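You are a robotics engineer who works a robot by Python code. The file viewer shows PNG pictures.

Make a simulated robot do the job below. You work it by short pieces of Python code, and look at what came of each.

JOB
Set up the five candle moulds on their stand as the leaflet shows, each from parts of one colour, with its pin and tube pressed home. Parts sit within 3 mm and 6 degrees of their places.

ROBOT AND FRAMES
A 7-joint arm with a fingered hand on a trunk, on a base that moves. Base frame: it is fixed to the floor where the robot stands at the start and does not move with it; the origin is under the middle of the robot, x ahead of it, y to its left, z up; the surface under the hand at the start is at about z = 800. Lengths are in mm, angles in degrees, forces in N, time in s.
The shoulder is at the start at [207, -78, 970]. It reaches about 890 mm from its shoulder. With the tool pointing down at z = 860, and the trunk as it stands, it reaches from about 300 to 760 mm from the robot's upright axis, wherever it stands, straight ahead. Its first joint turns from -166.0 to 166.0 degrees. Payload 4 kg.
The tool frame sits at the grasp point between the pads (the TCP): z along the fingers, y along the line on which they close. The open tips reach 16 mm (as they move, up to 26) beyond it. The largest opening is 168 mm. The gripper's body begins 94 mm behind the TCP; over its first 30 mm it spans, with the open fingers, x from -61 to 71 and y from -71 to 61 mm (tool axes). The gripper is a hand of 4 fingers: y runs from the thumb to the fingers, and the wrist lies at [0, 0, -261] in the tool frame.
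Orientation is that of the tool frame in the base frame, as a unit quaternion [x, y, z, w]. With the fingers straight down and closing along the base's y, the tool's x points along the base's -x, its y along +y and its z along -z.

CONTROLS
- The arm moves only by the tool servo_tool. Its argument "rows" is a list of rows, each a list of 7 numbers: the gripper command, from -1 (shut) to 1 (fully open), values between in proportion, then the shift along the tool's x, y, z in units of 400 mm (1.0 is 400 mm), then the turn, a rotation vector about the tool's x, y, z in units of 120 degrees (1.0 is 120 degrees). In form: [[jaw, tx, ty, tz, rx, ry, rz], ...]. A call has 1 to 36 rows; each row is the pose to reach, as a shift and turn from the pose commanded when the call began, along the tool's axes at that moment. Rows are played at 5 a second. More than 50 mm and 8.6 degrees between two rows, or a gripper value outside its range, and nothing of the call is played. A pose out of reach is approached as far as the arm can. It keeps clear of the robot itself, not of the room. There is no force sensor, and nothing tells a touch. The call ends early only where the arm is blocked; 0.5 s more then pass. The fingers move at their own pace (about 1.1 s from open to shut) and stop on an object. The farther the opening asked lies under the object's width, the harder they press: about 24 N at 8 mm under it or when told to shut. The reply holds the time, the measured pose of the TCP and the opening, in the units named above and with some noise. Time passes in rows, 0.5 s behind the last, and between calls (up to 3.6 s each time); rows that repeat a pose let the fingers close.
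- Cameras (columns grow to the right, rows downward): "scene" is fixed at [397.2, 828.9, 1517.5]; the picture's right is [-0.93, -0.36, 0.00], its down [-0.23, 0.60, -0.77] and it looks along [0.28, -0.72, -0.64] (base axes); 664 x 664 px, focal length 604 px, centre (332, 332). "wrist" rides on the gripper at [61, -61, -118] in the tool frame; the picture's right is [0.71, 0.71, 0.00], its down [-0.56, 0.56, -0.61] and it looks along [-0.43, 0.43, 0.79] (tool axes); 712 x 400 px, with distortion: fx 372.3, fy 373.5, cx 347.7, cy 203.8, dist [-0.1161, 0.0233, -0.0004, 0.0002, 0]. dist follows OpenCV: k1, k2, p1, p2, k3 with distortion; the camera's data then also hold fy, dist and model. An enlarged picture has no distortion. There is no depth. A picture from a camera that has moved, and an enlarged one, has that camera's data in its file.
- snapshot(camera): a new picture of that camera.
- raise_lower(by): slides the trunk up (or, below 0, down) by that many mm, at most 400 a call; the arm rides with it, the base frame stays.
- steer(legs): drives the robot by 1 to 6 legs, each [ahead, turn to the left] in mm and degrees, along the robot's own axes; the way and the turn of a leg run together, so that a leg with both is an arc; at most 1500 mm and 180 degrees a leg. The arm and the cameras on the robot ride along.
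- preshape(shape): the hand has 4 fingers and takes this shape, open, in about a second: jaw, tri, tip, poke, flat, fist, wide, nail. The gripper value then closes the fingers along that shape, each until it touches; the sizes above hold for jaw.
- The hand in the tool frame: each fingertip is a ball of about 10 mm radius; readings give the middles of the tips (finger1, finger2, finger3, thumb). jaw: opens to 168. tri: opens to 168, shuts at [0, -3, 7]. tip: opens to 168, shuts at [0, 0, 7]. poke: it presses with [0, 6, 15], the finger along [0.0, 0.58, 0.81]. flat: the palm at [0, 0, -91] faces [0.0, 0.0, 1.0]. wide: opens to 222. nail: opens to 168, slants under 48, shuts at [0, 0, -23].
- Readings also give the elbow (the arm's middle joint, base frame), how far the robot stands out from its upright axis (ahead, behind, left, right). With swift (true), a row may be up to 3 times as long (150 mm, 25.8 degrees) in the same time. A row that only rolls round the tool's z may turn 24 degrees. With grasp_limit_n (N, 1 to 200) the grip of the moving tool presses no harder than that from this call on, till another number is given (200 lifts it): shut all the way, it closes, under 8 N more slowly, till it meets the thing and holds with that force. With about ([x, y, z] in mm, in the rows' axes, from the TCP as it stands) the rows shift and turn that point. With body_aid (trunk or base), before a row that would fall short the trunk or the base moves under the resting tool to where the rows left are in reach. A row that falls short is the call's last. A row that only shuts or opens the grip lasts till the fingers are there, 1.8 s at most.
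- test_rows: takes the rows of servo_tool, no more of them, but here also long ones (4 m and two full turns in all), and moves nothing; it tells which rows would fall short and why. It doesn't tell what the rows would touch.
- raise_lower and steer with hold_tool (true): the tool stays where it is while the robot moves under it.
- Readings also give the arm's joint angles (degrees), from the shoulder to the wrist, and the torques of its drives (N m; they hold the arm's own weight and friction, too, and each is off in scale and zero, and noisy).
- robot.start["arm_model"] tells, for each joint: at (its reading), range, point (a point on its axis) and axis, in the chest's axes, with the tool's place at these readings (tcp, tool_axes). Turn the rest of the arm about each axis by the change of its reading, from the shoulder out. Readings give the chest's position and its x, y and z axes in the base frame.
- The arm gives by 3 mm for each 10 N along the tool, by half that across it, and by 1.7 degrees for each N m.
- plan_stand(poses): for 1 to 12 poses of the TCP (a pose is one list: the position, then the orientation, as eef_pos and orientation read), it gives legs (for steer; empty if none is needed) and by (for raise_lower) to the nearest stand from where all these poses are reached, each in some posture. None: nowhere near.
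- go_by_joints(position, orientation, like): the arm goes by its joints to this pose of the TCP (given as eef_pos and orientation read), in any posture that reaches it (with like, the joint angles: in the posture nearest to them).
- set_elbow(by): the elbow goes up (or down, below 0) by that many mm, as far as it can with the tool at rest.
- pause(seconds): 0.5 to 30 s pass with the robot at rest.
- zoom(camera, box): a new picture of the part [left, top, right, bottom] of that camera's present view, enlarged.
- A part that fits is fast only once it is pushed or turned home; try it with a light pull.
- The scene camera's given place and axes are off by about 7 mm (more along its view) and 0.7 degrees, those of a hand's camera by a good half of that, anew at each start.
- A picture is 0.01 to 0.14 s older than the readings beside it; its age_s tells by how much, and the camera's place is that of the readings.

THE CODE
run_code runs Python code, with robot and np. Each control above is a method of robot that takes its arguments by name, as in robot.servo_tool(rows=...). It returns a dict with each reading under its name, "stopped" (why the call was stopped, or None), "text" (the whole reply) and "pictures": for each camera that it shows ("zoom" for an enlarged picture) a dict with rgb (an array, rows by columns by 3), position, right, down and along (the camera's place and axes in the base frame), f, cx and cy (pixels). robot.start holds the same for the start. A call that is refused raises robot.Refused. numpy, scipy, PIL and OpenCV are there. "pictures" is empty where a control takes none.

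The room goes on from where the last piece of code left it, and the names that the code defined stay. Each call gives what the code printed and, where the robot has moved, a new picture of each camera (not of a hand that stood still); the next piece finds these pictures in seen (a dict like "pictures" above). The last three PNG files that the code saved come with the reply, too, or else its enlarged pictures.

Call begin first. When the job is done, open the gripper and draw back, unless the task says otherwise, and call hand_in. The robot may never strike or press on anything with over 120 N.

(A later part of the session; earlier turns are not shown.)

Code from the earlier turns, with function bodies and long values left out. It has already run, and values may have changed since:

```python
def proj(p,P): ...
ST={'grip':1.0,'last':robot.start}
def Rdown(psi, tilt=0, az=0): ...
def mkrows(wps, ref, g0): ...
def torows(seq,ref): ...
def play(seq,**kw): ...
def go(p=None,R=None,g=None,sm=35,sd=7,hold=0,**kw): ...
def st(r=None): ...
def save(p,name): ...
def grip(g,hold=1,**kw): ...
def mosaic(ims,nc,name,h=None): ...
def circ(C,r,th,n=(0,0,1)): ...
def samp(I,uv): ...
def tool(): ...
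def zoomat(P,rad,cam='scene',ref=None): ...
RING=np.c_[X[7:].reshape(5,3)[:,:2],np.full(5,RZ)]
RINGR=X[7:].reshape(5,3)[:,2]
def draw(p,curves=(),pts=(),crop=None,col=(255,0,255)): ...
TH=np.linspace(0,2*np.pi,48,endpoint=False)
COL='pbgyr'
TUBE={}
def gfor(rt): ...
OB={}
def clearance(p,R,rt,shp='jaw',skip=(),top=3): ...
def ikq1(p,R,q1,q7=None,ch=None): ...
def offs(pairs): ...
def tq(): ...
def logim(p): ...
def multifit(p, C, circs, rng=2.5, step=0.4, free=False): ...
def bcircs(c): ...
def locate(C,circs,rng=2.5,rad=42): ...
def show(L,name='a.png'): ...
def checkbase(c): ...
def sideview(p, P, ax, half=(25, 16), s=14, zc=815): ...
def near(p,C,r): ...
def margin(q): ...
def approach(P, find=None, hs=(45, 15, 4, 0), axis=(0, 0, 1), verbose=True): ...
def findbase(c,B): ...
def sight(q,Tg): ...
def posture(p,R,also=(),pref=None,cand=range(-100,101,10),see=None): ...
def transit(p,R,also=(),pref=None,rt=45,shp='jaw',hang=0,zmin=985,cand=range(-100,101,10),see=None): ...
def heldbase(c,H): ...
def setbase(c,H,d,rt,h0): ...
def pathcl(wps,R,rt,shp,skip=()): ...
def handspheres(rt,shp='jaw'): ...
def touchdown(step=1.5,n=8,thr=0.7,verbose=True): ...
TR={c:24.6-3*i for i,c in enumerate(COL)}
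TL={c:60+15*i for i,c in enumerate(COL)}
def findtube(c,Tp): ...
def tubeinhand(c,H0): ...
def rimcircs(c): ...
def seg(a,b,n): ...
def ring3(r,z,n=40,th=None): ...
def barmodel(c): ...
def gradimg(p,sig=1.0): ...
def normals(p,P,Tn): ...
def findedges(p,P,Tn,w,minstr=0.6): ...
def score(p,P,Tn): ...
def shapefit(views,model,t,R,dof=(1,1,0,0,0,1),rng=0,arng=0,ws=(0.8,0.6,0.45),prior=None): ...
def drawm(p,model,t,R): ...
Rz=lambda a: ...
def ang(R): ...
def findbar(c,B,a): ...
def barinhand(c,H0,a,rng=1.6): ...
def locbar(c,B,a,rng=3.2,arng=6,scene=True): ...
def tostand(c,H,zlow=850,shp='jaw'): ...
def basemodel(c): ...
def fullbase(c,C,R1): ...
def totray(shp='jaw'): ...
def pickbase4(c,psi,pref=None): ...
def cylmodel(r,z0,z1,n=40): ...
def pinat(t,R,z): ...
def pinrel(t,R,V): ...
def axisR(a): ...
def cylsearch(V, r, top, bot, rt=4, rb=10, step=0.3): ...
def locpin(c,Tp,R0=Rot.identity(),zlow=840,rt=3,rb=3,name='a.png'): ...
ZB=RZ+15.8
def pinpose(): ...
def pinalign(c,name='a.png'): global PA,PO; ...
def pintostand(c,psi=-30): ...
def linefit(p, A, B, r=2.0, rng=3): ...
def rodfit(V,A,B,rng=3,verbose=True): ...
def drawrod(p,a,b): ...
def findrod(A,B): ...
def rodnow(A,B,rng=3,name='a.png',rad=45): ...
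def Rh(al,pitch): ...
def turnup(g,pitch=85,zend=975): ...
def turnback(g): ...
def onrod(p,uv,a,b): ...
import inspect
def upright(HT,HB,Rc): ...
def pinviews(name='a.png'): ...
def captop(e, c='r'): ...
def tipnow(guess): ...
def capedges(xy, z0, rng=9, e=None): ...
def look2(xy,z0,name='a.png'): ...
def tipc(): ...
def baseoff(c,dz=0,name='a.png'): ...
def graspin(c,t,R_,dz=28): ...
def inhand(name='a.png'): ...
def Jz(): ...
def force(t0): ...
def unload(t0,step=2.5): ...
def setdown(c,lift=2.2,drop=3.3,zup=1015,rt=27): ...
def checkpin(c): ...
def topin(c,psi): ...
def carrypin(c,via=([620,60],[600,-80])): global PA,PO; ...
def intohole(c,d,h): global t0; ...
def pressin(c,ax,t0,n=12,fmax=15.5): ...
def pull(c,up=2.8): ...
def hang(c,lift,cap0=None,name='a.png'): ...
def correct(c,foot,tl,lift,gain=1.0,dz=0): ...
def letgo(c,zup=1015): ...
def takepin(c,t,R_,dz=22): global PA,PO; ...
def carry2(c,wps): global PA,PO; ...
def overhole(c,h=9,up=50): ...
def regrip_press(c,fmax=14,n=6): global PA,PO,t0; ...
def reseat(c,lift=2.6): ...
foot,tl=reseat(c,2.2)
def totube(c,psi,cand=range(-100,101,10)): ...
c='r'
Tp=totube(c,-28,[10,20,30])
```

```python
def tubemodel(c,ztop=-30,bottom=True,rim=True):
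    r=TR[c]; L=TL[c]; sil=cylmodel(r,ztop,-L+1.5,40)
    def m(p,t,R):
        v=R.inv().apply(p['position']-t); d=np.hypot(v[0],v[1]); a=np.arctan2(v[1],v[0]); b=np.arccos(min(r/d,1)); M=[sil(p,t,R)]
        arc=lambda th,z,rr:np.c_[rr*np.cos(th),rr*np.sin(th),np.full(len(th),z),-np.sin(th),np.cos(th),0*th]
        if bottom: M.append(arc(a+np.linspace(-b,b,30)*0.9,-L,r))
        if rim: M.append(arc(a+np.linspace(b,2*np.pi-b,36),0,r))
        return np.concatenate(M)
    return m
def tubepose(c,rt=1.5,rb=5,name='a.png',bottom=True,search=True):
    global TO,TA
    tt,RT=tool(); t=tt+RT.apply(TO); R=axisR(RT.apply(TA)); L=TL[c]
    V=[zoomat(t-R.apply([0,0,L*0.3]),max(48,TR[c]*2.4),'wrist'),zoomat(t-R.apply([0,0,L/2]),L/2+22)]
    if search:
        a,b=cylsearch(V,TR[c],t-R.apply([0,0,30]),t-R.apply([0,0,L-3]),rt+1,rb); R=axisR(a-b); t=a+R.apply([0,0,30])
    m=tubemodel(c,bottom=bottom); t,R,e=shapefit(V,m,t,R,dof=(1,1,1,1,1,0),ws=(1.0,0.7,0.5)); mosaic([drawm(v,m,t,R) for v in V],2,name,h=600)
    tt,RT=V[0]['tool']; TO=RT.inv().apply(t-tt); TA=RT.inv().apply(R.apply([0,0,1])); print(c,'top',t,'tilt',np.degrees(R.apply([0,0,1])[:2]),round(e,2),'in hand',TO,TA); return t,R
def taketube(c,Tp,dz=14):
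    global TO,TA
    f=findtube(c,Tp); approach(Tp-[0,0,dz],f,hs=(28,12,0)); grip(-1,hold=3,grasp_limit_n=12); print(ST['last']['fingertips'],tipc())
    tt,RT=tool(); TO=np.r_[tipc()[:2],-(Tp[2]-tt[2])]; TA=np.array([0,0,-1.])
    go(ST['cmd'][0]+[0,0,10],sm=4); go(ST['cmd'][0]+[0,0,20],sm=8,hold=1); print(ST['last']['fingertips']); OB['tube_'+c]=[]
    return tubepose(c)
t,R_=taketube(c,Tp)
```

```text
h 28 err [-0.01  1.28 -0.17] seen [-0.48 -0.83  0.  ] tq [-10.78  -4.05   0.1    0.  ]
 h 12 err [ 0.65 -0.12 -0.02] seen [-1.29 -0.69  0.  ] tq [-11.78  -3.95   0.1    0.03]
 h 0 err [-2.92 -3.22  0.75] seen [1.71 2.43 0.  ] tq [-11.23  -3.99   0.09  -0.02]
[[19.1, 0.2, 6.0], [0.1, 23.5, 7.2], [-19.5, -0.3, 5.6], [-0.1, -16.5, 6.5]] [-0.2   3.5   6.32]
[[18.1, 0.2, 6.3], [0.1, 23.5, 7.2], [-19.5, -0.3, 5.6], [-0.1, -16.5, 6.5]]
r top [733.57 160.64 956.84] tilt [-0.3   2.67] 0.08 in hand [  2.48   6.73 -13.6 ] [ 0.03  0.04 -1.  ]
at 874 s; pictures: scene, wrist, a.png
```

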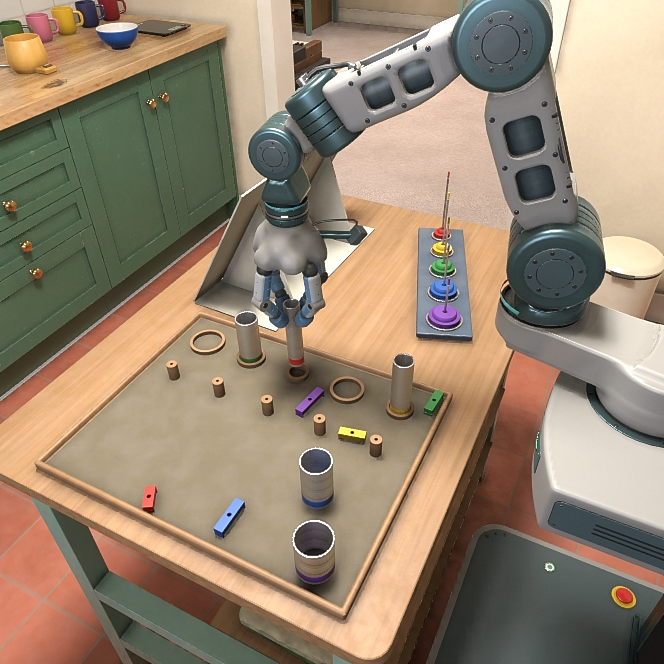

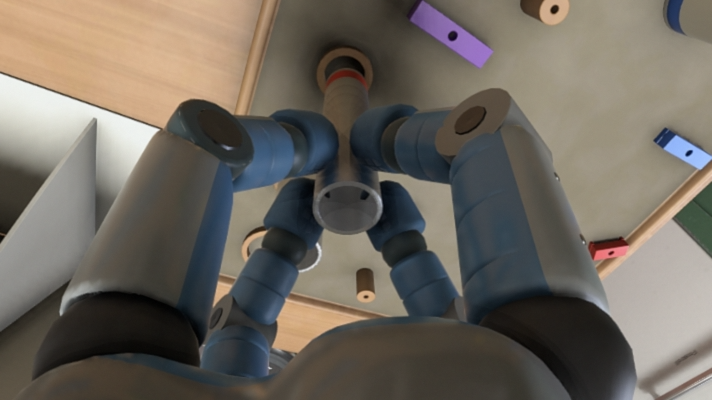

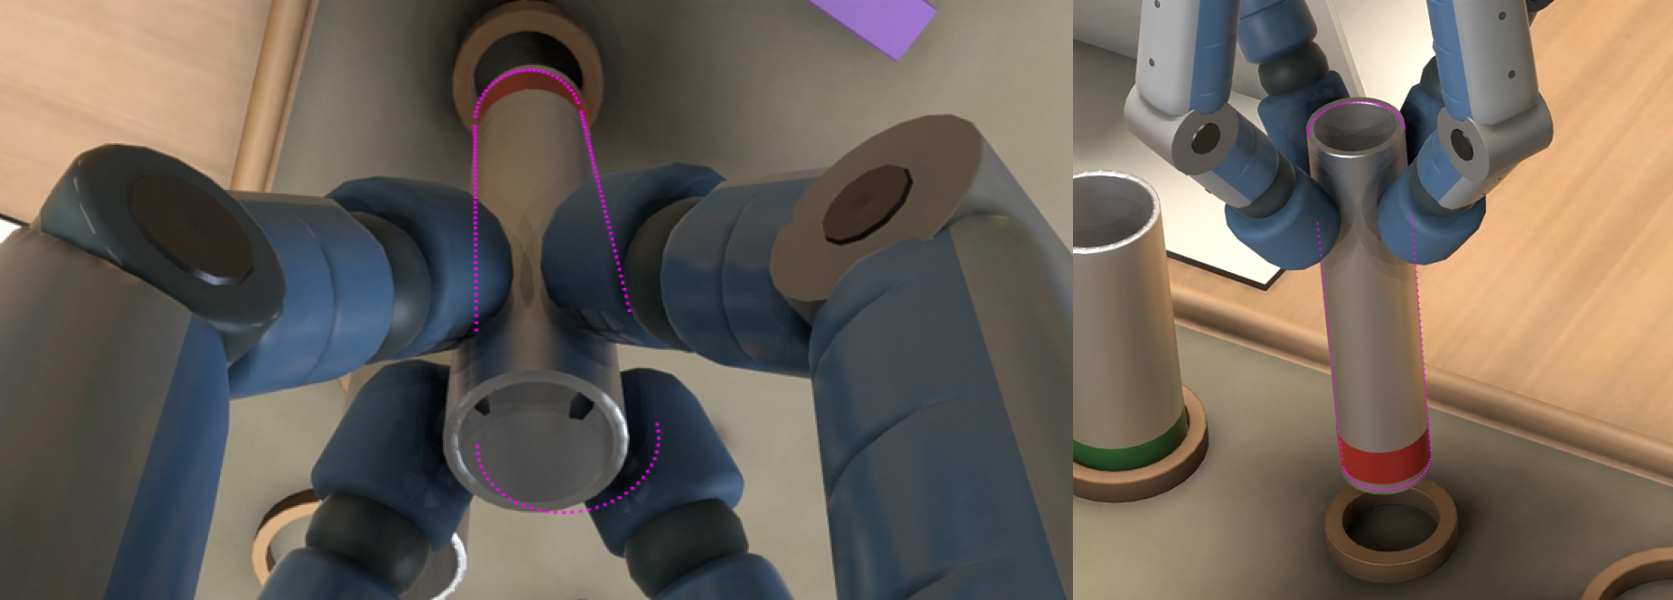

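```python
def tubemodel(c,bottom=True,rim=True):
    r=TR[c]; L=TL[c]
    def m(p,t,R):
        v=R.inv().apply(p['position']-t); d=np.hypot(v[0],v[1]); a=np.arctan2(v[1],v[0]); b=np.arccos(min(r/d,1)); wr=d<200
        arc=lambda th,z,rr:np.c_[rr*np.cos(th),rr*np.sin(th),np.full(len(th),z),-np.sin(th),np.cos(th),0*th]
        M=[cylmodel(r,-min(75,L-14) if wr else -min(45,L-20),-L+1.5,24)(p,t,R)]
        if bottom: M.append(arc(a+np.linspace(-b,b,24)*0.9,-L+2,r))
        if rim: M.append(arc(a+np.linspace(b,2*np.pi-b,40),-0.3,r))
        return np.concatenate(M)
    return m
def tubepose(c,rng=3.0,name='a.png',bottom=True):
    global TO,TA
    tt,RT=tool(); t=tt+RT.apply(TO); R=axisR(RT.apply(TA)); L=TL[c]
    V=[zoomat(t-R.apply([0,0,L*0.22]),max(50,TR[c]*2.5),'wrist'),zoomat(t-R.apply([0,0,L/2]),L/2+22)]; m=tubemodel(c,bottom=bottom)
    Ms=[m(p,t,R) for p in V]; g=np.arange(-rng,rng+.01,0.4); D=np.array([[x,y,0] for x in g for y in g]); g2=np.arange(-1.5,1.6,0.3); D2=np.array([[x,y,0] for x in g2 for y in g2]); sh=[]
    for low,DD in((True,D),(False,D2)):
        S=0
        for p,M in zip(V,Ms):
            M=M[(M[:,2]<-10)==low]; w=-M[:,2]/L if low else np.ones(len(M)); P=(t+R.apply(M[:,:3]))[None]+DD[:,None]*w[None,:,None]
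            S=S+score(p,P.reshape(-1,3),np.tile(R.apply(M[:,3:]),(len(DD),1))).reshape(len(DD),-1).mean(1)
        sh.append(DD[S.argmax()])
    b=t-R.apply([0,0,L])+sh[0]; t=t+sh[1]; R=axisR(t-b)
    t,R,e=shapefit(V,m,t,R,dof=(1,1,1,1,1,0),ws=(0.8,0.6,0.5)); mosaic([drawm(v,m,t,R) for v in V],2,name,h=600)
    tt,RT=V[0]['tool']; TO=RT.inv().apply(t-tt); TA=RT.inv().apply(R.apply([0,0,1])); print(c,'top',t,'tilt',np.degrees(R.apply([0,0,1])[:2]),round(e,2),'in hand',TO,TA); return t,R
TO=np.r_[tipc()[:2],-13.6]; TA=np.array([0,0,-1.]); t,R_=tubepose(c,5)
```

```text
r top [735.86 156.96 956.08] tilt [0.83 0.84] 0.1 in hand [ -1.27   4.57 -12.85] [-0.    0.02 -1.  ]
at 874 s; pictures: a.png
```

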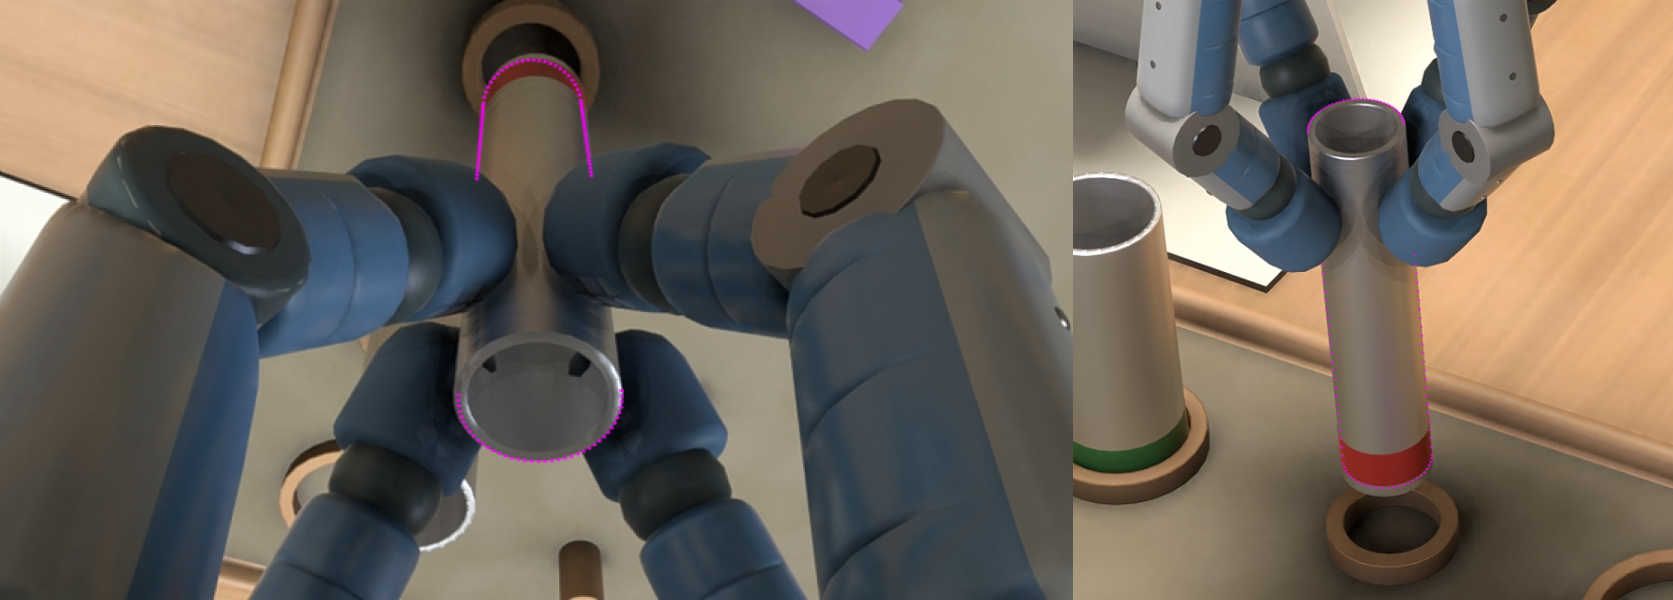

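```python
BOFF={'r':[-0.8,0.1],'y':[-0.4,-0.6],'g':[-0.4,-0.6],'b':[0.5,-0.9],'p':[0.6,0.0]}
def tubetarget(c,zb):
    i=COL.index(c); Rp=Rdown(-30); Rp=axisR(Rp.apply(TA)).inv()*Rp
    return np.r_[RING[i][:2]+BOFF[c],zb]-Rp.apply(TO-TA*TL[c]),Rp
def tubeover(c,via):
    i=COL.index(c); tip=969.3-15*(4-i); Pp,Rp=tubetarget(c,tip+9); z=max(Pp[2],945+TL[c]-13); print(Pp,clearance(tubetarget(c,827)[0],Rp,TR[c]+24,skip=('spin_'+c,'base_'+c)))
    go(ST['cmd'][0]*[1,1,0]+[0,0,z],sm=18)
    for p_ in via+[Pp[:2]]:
        cl=pathcl([ST['cmd'][0],[*p_,z]],Rp,TR[c]+10,'jaw'); assert cl[0][0]>25,cl
        r=go([*p_,z],Rp,sm=22); st(); assert not r['stopped']
    go(Pp,sm=12,hold=1); print(ST['last']['fingertips']); return tubepose(c)
t,R_=tubeover(c,[[660,-20],[630,-200]])
```

```text
[ 610.07 -355.26 1085.37] [(27.5, 'spin_y'), (86.4, 'base_y'), (91.1, 'spin_g')]
pos [ 659.4  -20.3 1085.1] err [-0.6  -0.3  -0.27] angerr [-0.22  0.13  0.34] gap 17.6 q [29.5, -16.4, -3.2, 104.7, -3.8, 78.3, -74.6] base [168.3, 163.9, -5.2] trunk [-586.0, 4.0] t 878.2
pos [ 629.8 -200.4 1085.1] err [-0.2  -0.4  -0.27] angerr [-0.19  0.24  0.34] gap 17.3 q [44.3, -8.8, 12.5, 85.7, -6.0, 82.0, -94.7] base [168.3, 163.9, -5.2] trunk [-586.0, 4.0] t 880.5
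OFF [ 617.  -287.2 1084.8] [ 610.07 -355.26 1085.37] time: 882.0
eef_pos: [617.0, -287.2, 1084.8]
orientation: [0.258, 0.966, 0.006, 0.002]
finger_gap: 17.4
shape: jaw
fingertips: [[18.2, -0.7, 6.3], [0.1, 23.5, 7.2], [-19.5, -0.3, 5.6], [-0.1, -16.5, 6.5]]
joint angles: [47.6, -1.9, 25.8, 66.8, -16.1, 87.6, -94.7]
joint torques: [-0.46, 0.08, -14.57, -4.54, 0.12, -0.05, -0.08]
elbow: [418.2, -81.5, 1323.6]
out of reach, approached as far as the arm can: row 5 (row 5: the arm can't take that pose from this posture; short by 10.0 mm and 0.0 degrees)
joints allow a turn about the tool's z of: [270.0, -90.0]
trunk travel left (down, up): [-586.0, 4.0]
robot x, y, heading: [168.2, 163.9, -5.2]
stands out: [558.0, 261.0, 267.0, 479.0]
chest position: [165.7, 168.5, 1101.7]
chest axes: [[0.9962, -0.0868, -0.0001], [0.0868, 0.9962, 0.0], [0.0001, 0.0, 1.0]]
pos [ 617.  -287.2 1084.8] err [0. 0. 0.] angerr [0. 0. 0.] gap 17.4 q [47.6, -1.9, 25.8, 66.8, -16.1, 87.6, -94.7] base [168.2, 163.9, -5.2] trunk [-586.0, 4.0] t 882.0
Traceback (most recent call last):
  File "code174", line 12, in <module>
    t,R_=tubeover(c,[[660,-20],[630,-200]])
         ~~~~~~~~^^^^^^^^^^^^^^^^^^^^^^^^^^
  File "code174", line 10, in tubeover
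    r=go([*p_,z],Rp,sm=22); st(); assert not r['stopped']
                                         ^^^^^^^^^^^^^^^^
AssertionError
at 882 s; pictures: scene, wrist
```

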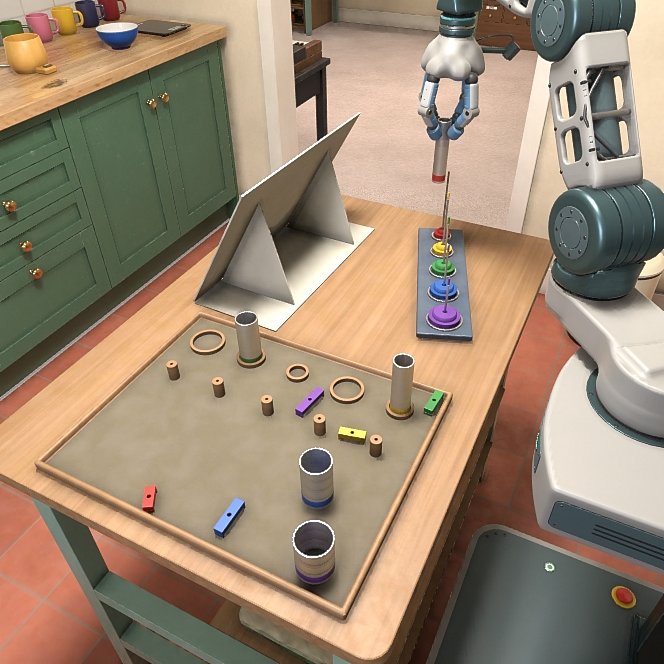

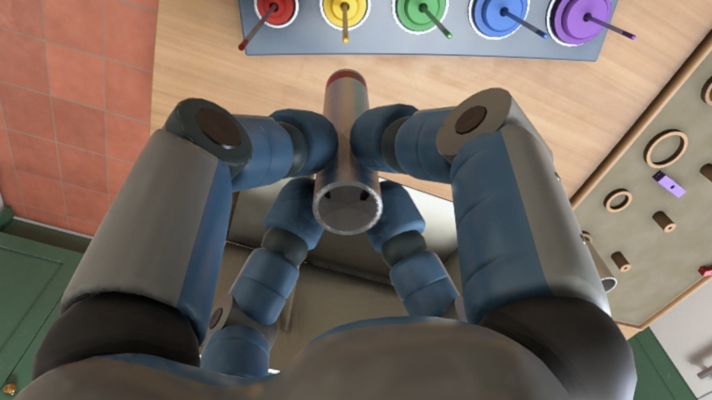

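```python
Rp=Rdown(-30)
go([617,-270,1085],Rp,sm=6,sd=0.4,hold=1); st()
Pp=np.r_[RING[4][:2]+BOFF[c],978.5]-Rp.apply(TO-TA*TL[c]); print(Pp)
seq=mkrows([(Pp,Rp,-1,10,5),(Pp-[0,0,150],Rp,-1,15,5)],ST['cmd'],-1); r=robot.test_rows(rows=torows(seq,ST['cmd'])); print(r['text'])
```

```text
pos [ 617.3 -270.1 1084.2] err [ 0.3 -0.1 -0.8] angerr [ 0.08 -0.14  0.09] gap 16.4 q [45.5, -3.3, 21.4, 73.3, -2.2, 85.3, -105.2] base [168.3, 163.9, -5.2] trunk [-586.0, 4.0] t 883.3
[ 611.11 -353.51 1085.63]
every row is in reach
fingertips at the last pose, as now bent (base frame): [[594.0, -344.0, 930.0], [622.0, -333.0, 929.0], [628.0, -363.0, 930.0], [603.0, -367.0, 929.0]]
at 883 s; pictures: scene, wrist
```

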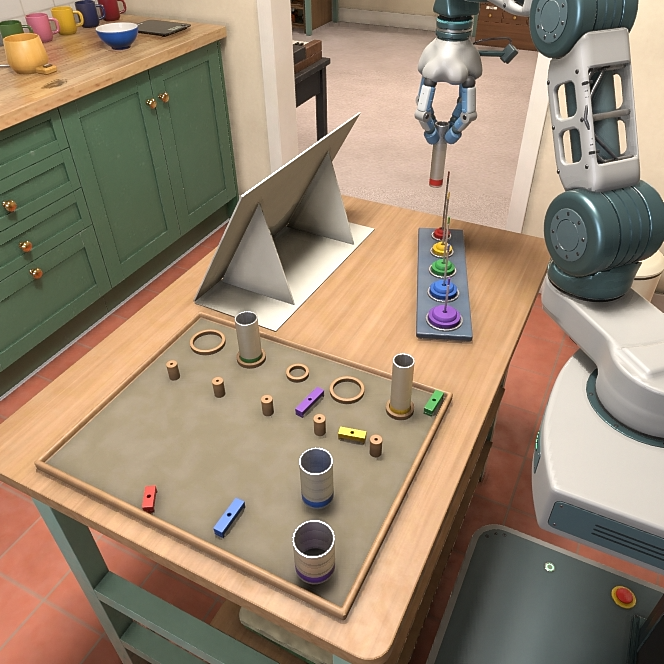

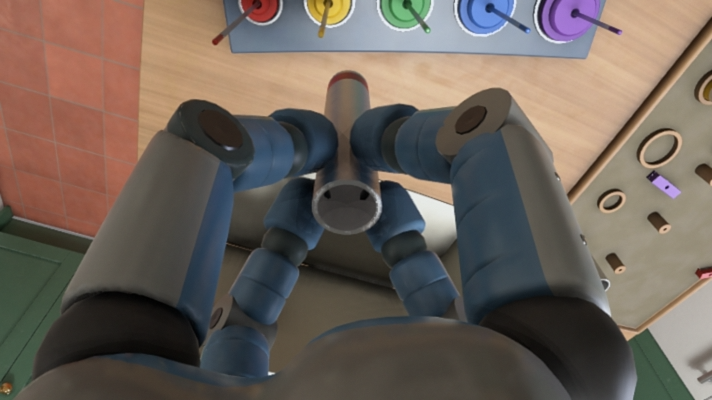

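```python
go(Pp,Rp,sm=10,hold=1); st(); t,R_=tubepose(c); print('bottom',t-R_.apply([0,0,TL[c]])-np.r_[RING[4][:2]+BOFF[c],969.3])
```

```text
pos [ 610.7 -354.3 1087.3] err [-0.41 -0.79  1.67] angerr [ 0.08 -0.14  0.09] gap 16.4 q [49.0, -1.0, 40.5, 42.9, 1.5, 96.6, -114.5] base [168.2, 163.9, -5.2] trunk [-586.0, 4.0] t 885.8
r top [ 612.86 -351.27 1100.19] tilt [-0.41 -0.22] 0.07 in hand [ -0.89   3.58 -13.37] [ 0. -0. -1.]
bottom [ 0.39  1.34 10.89]
at 886 s; pictures: scene, wrist, a.png
```

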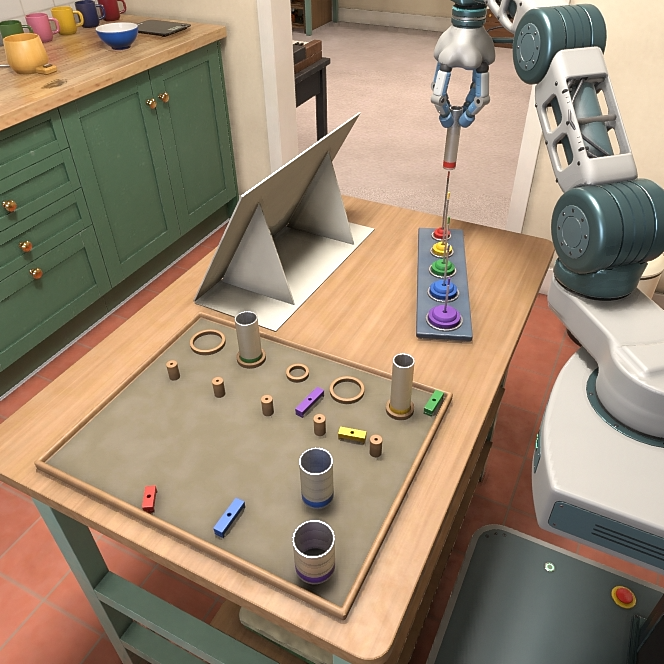

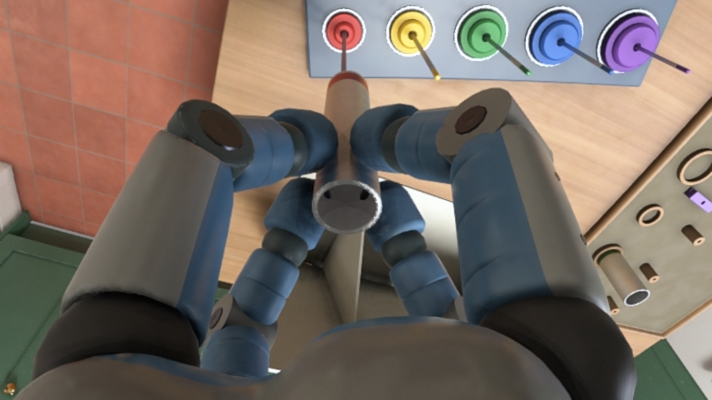

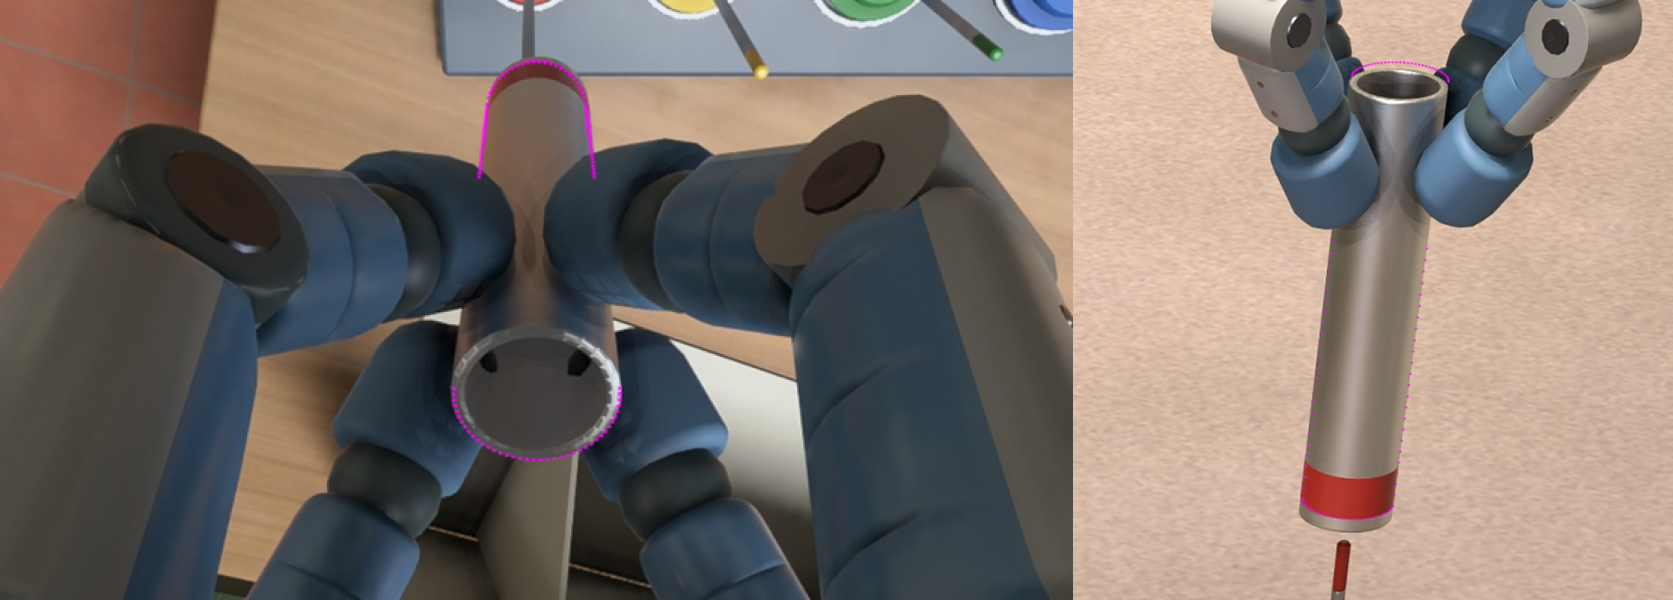

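```python
src=inspect.getsource(tubemodel).replace('-L+2,r','-L+3.3,r'); exec(src)
TO=TO+[0,0,1.2]
def tubealign(c,name='b.png'):
    i=COL.index(c); t,R=tubepose(c,1.5); L=TL[c]; C=np.r_[RING[i][:2]+BOFF[c],ZB]; Bt=t-R.apply([0,0,L])
    V=[zoomat(C-[0,0,3],40-3*i,'wrist'),zoomat(C,46-2*i)]; out=[]; ims=[]; m=tubemodel(c,rim=False)
    def ml(p,t_,R_): M=m(p,t_,R_); return M[M[:,2]<-L+40]
    t2,R2,e=shapefit(V,ml,t,R,dof=(1,1,1,0,0,0),ws=(0.8,0.6,0.45)); Bt=t2-R.apply([0,0,L]); ring=[]
    for p in V:
        a,ea=multifit(p,C,[(28.85-3*i,-8)],1.5); b,eb=multifit(p,RING[i],[(RINGR[i],0)],1.5); out.append((p,Bt,a)); ring.append((p,a,b))
        ims.append(draw(p,[circ(a-[0,0,8],28.85-3*i,TH),circ(b,RINGR[i],TH),t2+R.apply(ml(p,t2,R)[:,:3])]))
    mosaic(ims,2,name,h=600); d=offs(out); print('  gap to flange',round(Bt[2]-(ZB-8),1),'offset',d,'base in ring',offs(ring),round(e,2)); return d,Bt[2]-(ZB-8),R.apply([0,0,1])
def thread(c,zb=840.5):
    Rp=ST['cmd'][1]; i=COL.index(c); Pp=np.r_[RING[i][:2]+BOFF[c],zb]-Rp.apply(TO-TA*TL[c]); p0=ST['cmd'][0]
    go(np.r_[Pp[:2],p0[2]-4],hold=1); r=go(np.r_[Pp[:2],p0[2]-45],sm=6); st(); assert not r['stopped']
    r=go(Pp,sm=8,hold=1); st(); return tubealign(c)
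d,h,ax=thread(c)
```

```text
pos [ 611.1 -354.8 1040.2] err [ 0.87  0.21 -0.43] angerr [ 0.08 -0.14  0.09] gap 15.9 q [49.1, -0.7, 38.2, 55.8, -2.4, 85.9, -111.1] base [168.3, 163.9, -5.2] trunk [-586.0, 4.0] t 888.6
pos [ 609.4 -353.8  949. ] err [-0.83  1.21  0.67] angerr [ 0.08 -0.14  0.09] gap 17.0 q [49.3, -1.1, 40.6, 70.4, -0.5, 69.0, -112.8] base [168.2, 163.9, -5.2] trunk [-586.0, 4.0] t 891.7
r top [ 613.14 -350.81  961.11] tilt [0.36 0.21] 0.08 in hand [ -1.27   4.47 -12.47] [-0.    0.01 -1.  ]
  gap to flange 13.8 offset [-1.07  1.45] base in ring [-0.84  0.13] 0.06
at 892 s; pictures: scene, wrist, a.png, b.png
```

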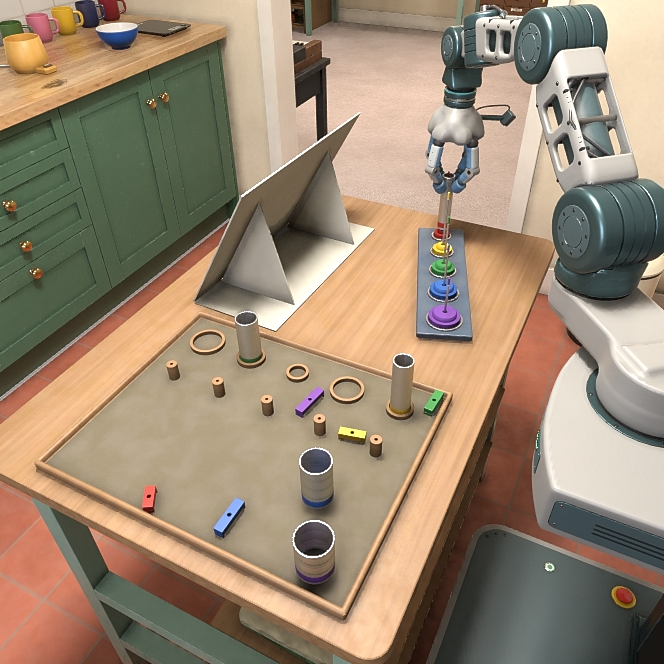

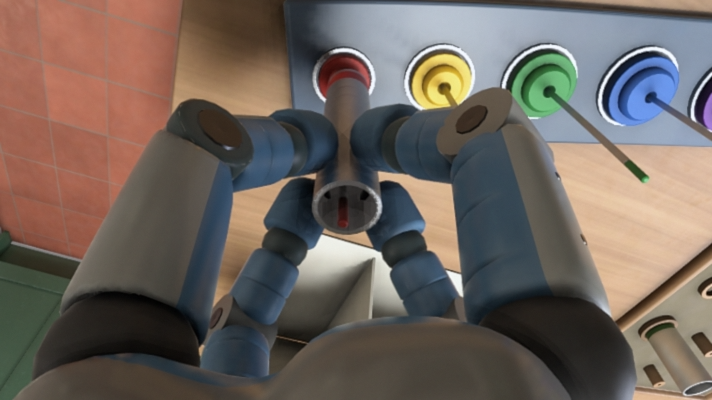

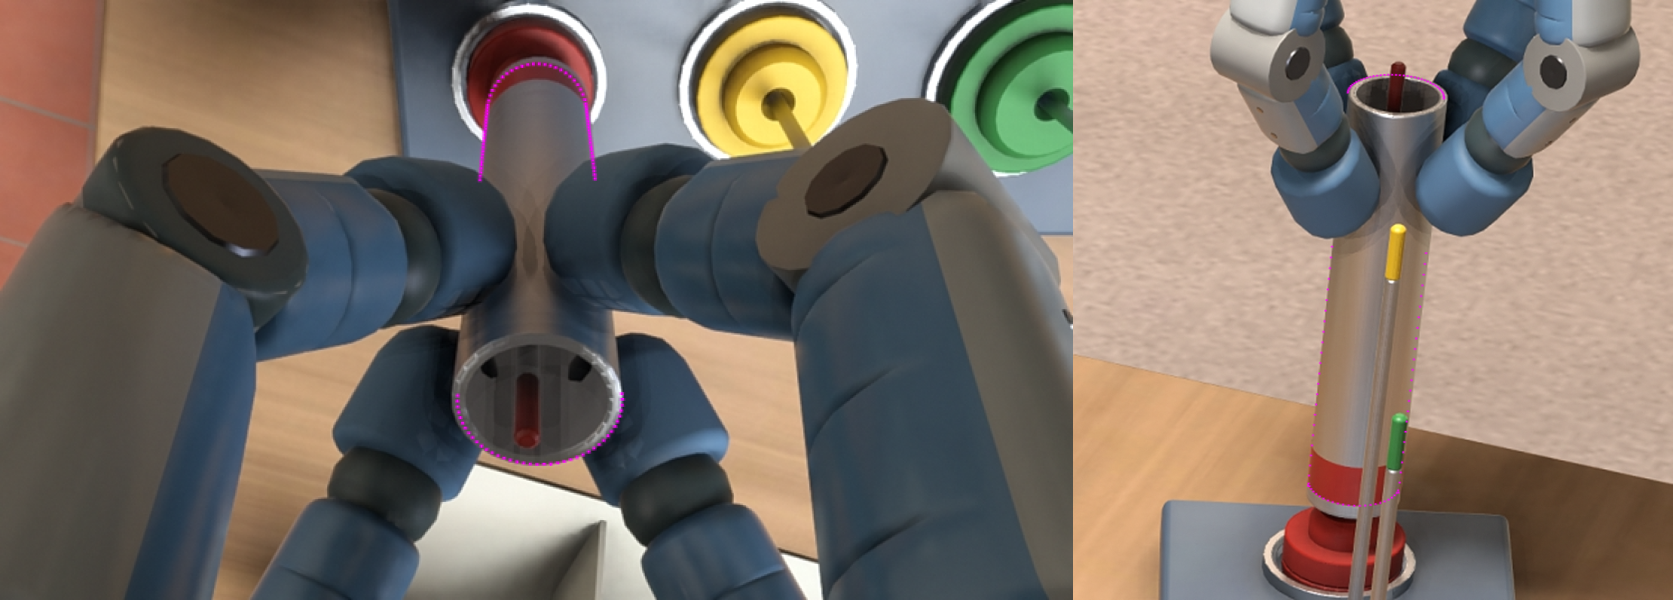

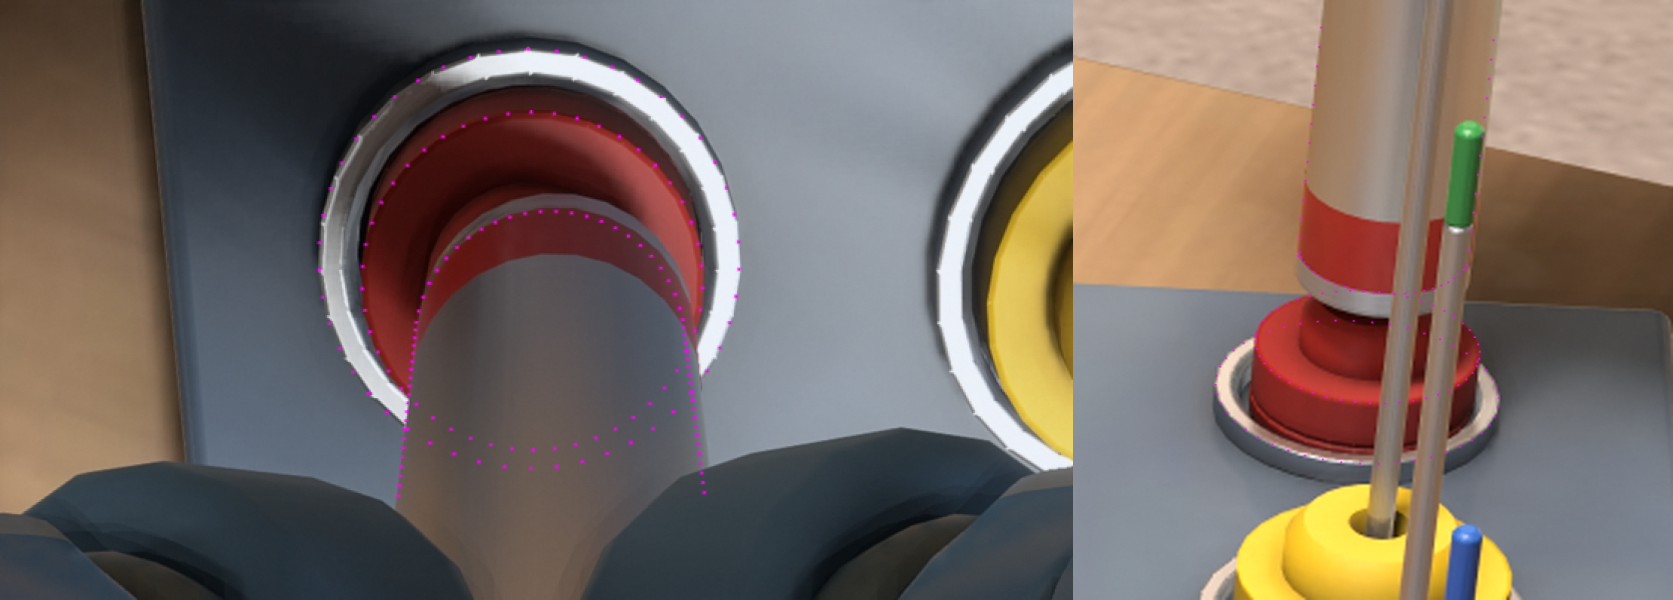

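```python
go(ST['cmd'][0]+np.r_[-d*0.9,-3],sm=3,hold=1); t0=tq(); d,h,ax=tubealign(c)
go(ST['cmd'][0]+np.r_[-d*0.7,-5],sm=3,hold=1); print('F',force(t0)); d,h,ax=tubealign(c)
```

```text
r top [ 614.41 -352.55  958.65] tilt [0.7  0.04] 0.12 in hand [ -1.63   4.39 -12.65] [-0.01  0.01 -1.  ]
  gap to flange 11.0 offset [-0.61  0.58] base in ring [-0.82  0.2 ] 0.07
F -0.8627359280383472
r top [ 614.86 -352.53  953.05] tilt [0.18 0.23] 0.12 in hand [ -0.92   4.47 -12.43] [-0.    0.01 -1.  ]
  gap to flange 5.4 offset [ 1.05 -0.2 ] base in ring [-0.85  0.17] 0.06
at 894 s; pictures: scene, wrist, a.png, b.png
```

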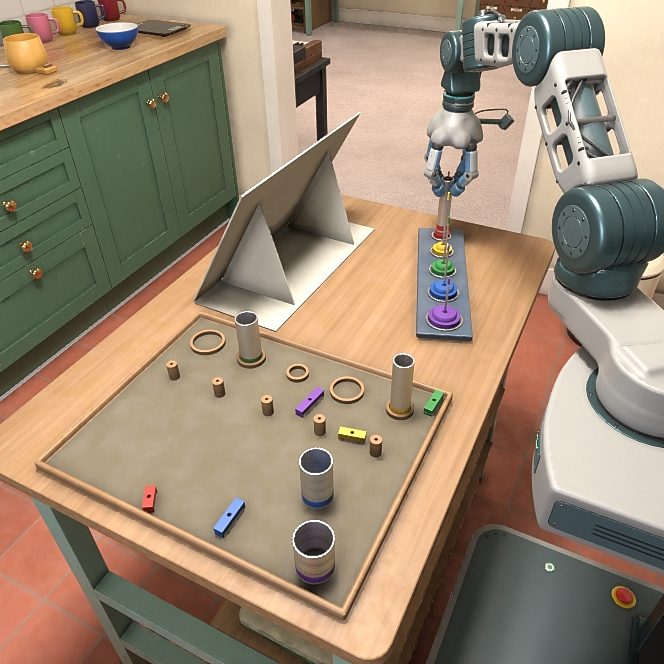

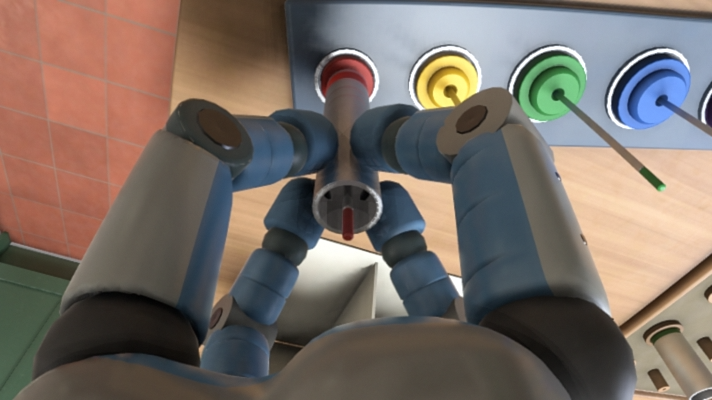

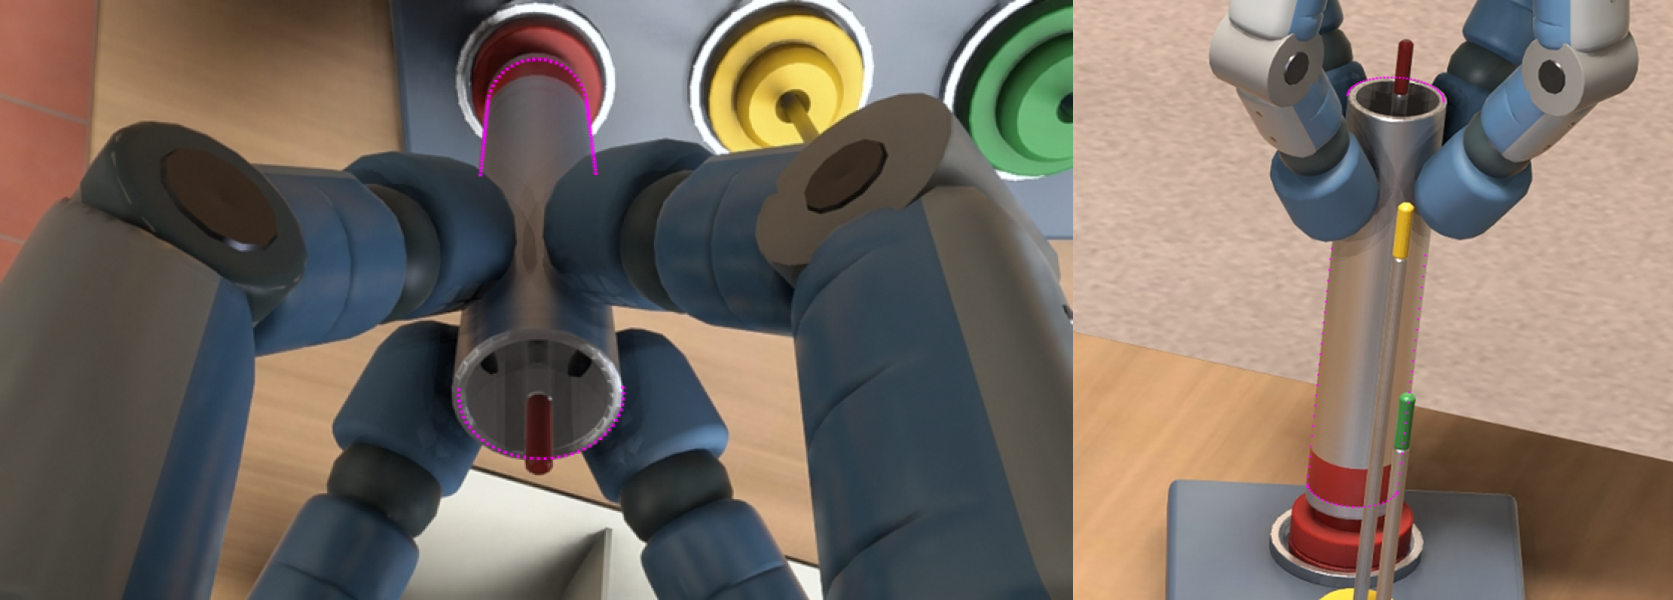

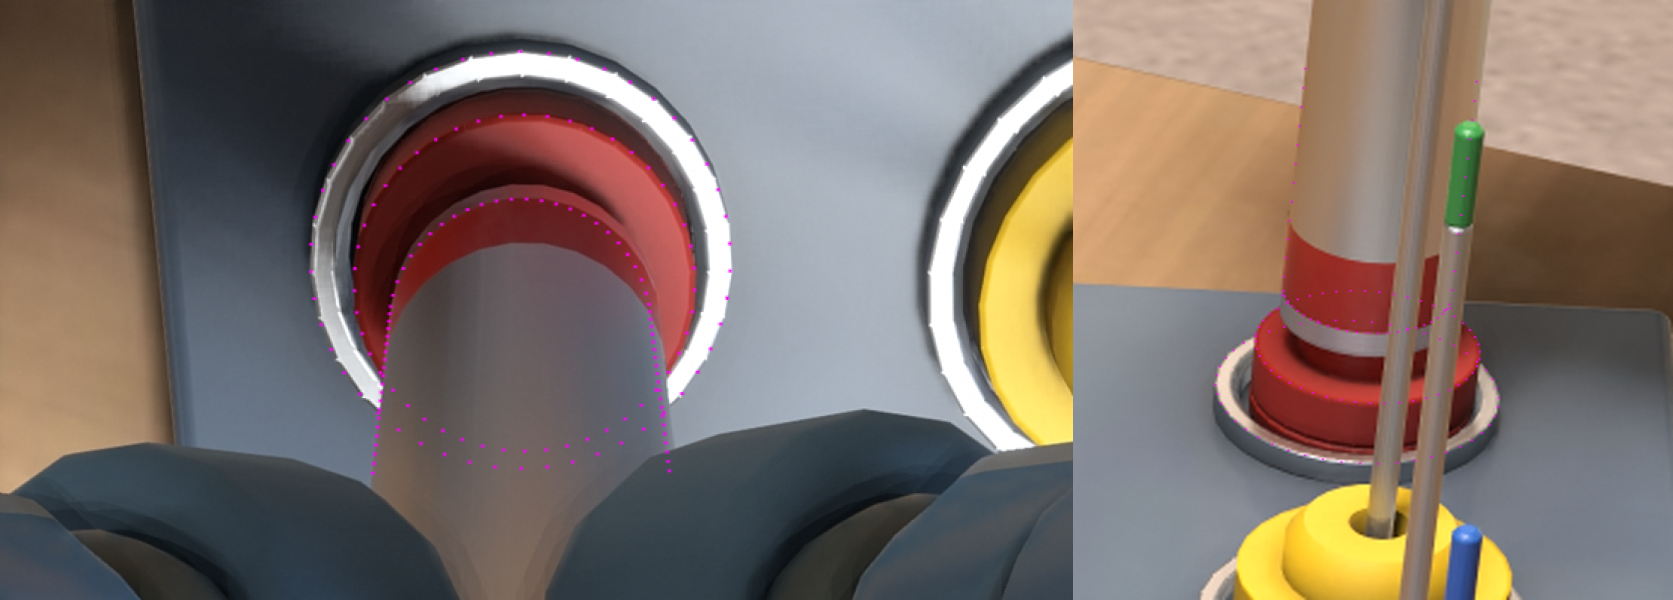

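```python
def bandz(c,z0=None,e=None,xy=None):
    # heights of the colour band's upper and lower edge over the flange, on the side that faces the scene camera
    i=COL.index(c); xy=RING[i][:2]+BOFF[c] if xy is None else xy; e=e or zoomat(np.r_[xy,ZB],36); v=e['position'][:2]-xy; a0=np.arctan2(v[1],v[0]); zz=np.arange(0,24,0.05); I=logim(e); G=[]
    from scipy.ndimage import gaussian_filter1d as gf
    for a in a0+np.radians([-50,-40,-30,-20,-10]):
        P=np.c_[np.tile(xy+TR[c]*np.array([np.cos(a),np.sin(a)]),(len(zz),1)),ZB-8+zz]; v=np.stack([samp(I[...,k],proj(e,P)) for k in range(3)],-1); s=np.linalg.norm(v-v.mean(1,keepdims=True),axis=1); G.append(gf(s,5,order=1))
    G=np.median(G,0); top=zz[G.argmin()]; m=(zz>top-13)&(zz<top-6); low=zz[m][G[m].argmax()] if m.any() else np.nan
    return round(top,2),round(low,2),e
def presstube(c,d,n=10,fmax=20):
    for k in range(n):
        go(ST['cmd'][0]+np.r_[-d*0.6 if k==0 else [0,0],-2],hold=1); F=force(t0); print(round(ST['cmd'][0][2],1),tool()[0],'F',round(F,1),'band',bandz(c)[:2])
        if abs(F)>fmax: break
    print(ST['last']['fingertips'])
print(bandz(c)[:2]); presstube(c,d); save(bandz(c)[2],'a.png')
```

```text
(np.float64(4.95), nan)
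938.3 [ 611.18 -355.91  938.98] F -0.8 band (np.float64(3.7), nan)
936.3 [ 611.31 -355.96  937.06] F -0.4 band (np.float64(1.35), nan)
934.3 [ 611.43 -355.87  934.19] F 0.1 band (np.float64(15.7), np.float64(3.9))
932.3 [ 611.66 -356.03  934.09] F 3.6 band (np.float64(15.95), np.float64(4.1))
930.3 [ 611.13 -355.54  933.98] F 5.9 band (np.float64(15.8), np.float64(4.0))
928.3 [ 611.38 -355.81  934.27] F 8.1 band (np.float64(15.9), np.float64(4.1))
926.3 [ 611.03 -355.67  933.73] F 11.8 band (np.float64(15.8), np.float64(4.05))
924.3 [ 611.67 -356.25  933.42] F 14.3 band (np.float64(15.8), np.float64(4.0))
922.3 [ 611.91 -356.39  932.48] F 16.7 band (np.float64(15.9), np.float64(4.05))
OFF [ 611.1 -357.5  932.4] [ 611.   -356.6   920.33] time: 902.1
eef_pos: [611.1, -357.5, 932.4]
orientation: [0.258, 0.966, -0.001, 0.006]
finger_gap: 18.3
shape: jaw
fingertips: [[17.8, 0.0, 4.7], [0.2, 23.0, 6.8], [-19.4, -0.2, 5.6], [-0.3, -14.8, 6.6]]
joint angles: [49.3, -1.0, 42.5, 70.8, -0.7, 66.4, -112.7]
joint torques: [-0.62, 0.3, -6.23, -0.51, 0.06, -0.22, -0.04]
elbow: [441.7, -136.0, 1272.1]
joints allow a turn about the tool's z of: [290.0, -60.0]
trunk travel left (down, up): [-586.0, 4.0]
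robot x, y, heading: [168.2, 163.9, -5.2]
stands out: [558.0, 261.0, 267.0, 548.0]
chest position: [164.3, 168.5, 1102.1]
chest axes: [[0.9962, -0.0868, 0.0013], [0.0868, 0.9962, -0.0012], [-0.0012, 0.0013, 1.0]]
932.4 [ 611.69 -357.1   931.82] F 19.9 band (np.float64(15.9), np.float64(4.0))
[[17.8, 0.0, 4.7], [0.2, 23.0, 6.8], [-19.4, -0.2, 5.6], [-0.3, -14.8, 6.6]]
at 902 s; pictures: scene, wrist, a.png
```

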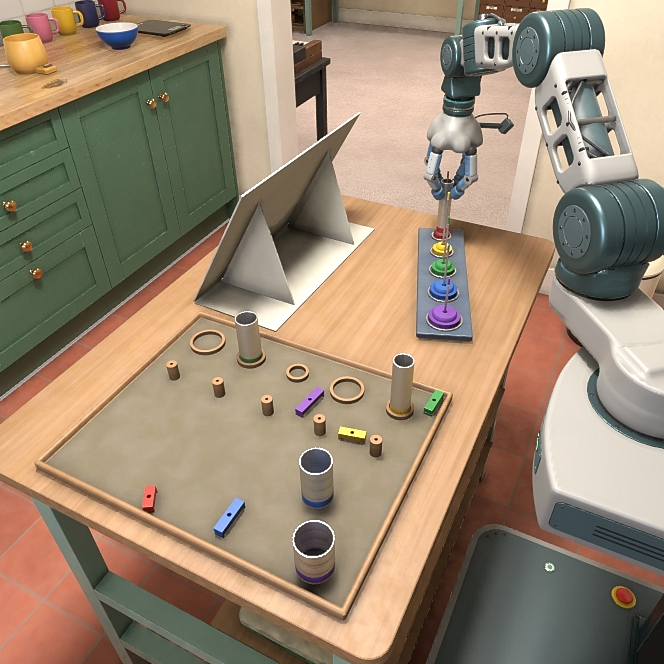

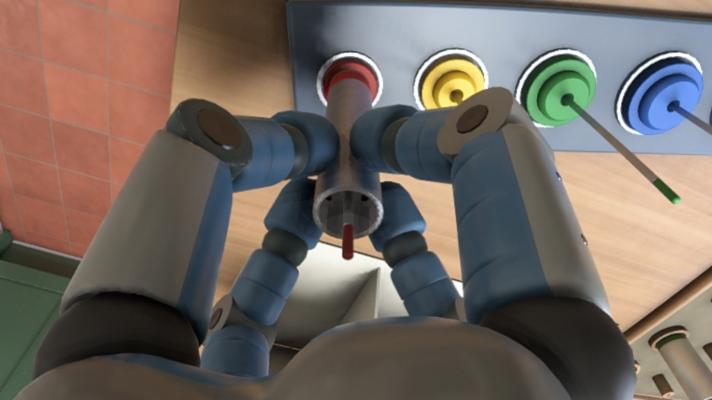

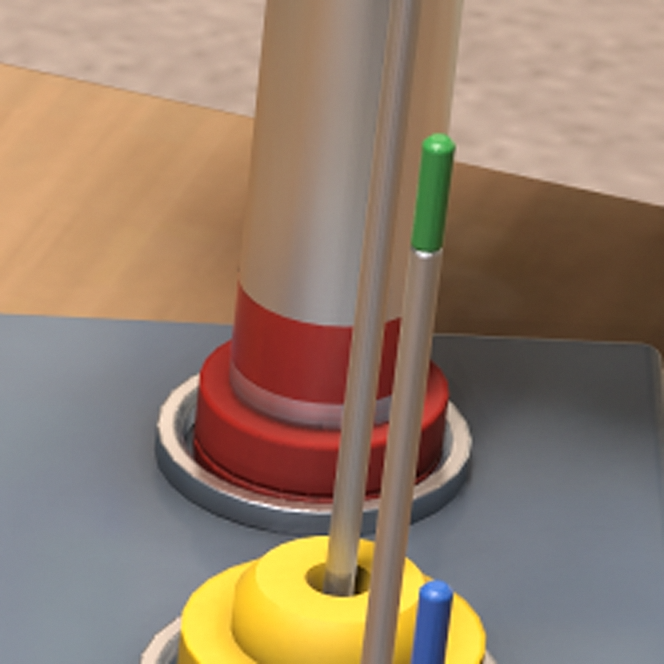

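```python
ST['cmd']=(np.array([611.0,-356.6,920.33]),Rdown(-30))
exec(inspect.getsource(play).replace('>12 or','>18 or'))
def pulltube(c,up=2.3):
    i=COL.index(c); unload(t0); a=bandz(c); print(a[:2])
    go(ST['cmd'][0]+[0,0,up],sm=2,hold=1); b=bandz(c); print(tool()[0],force(t0),b[:2]); mosaic([a[2],b[2]],2,'a.png')
pulltube(c)
```

```text
unload 929.3 [ 611.15 -356.37  933.49] 7.8
  unload 932.8 [ 611.14 -356.35  934.6 ] 1.4
(np.float64(15.95), np.float64(4.1))
[ 611.15 -355.95  935.44] -1.3828784673741434 (np.float64(17.0), np.float64(5.3))
at 904 s; pictures: scene, wrist, a.png
```

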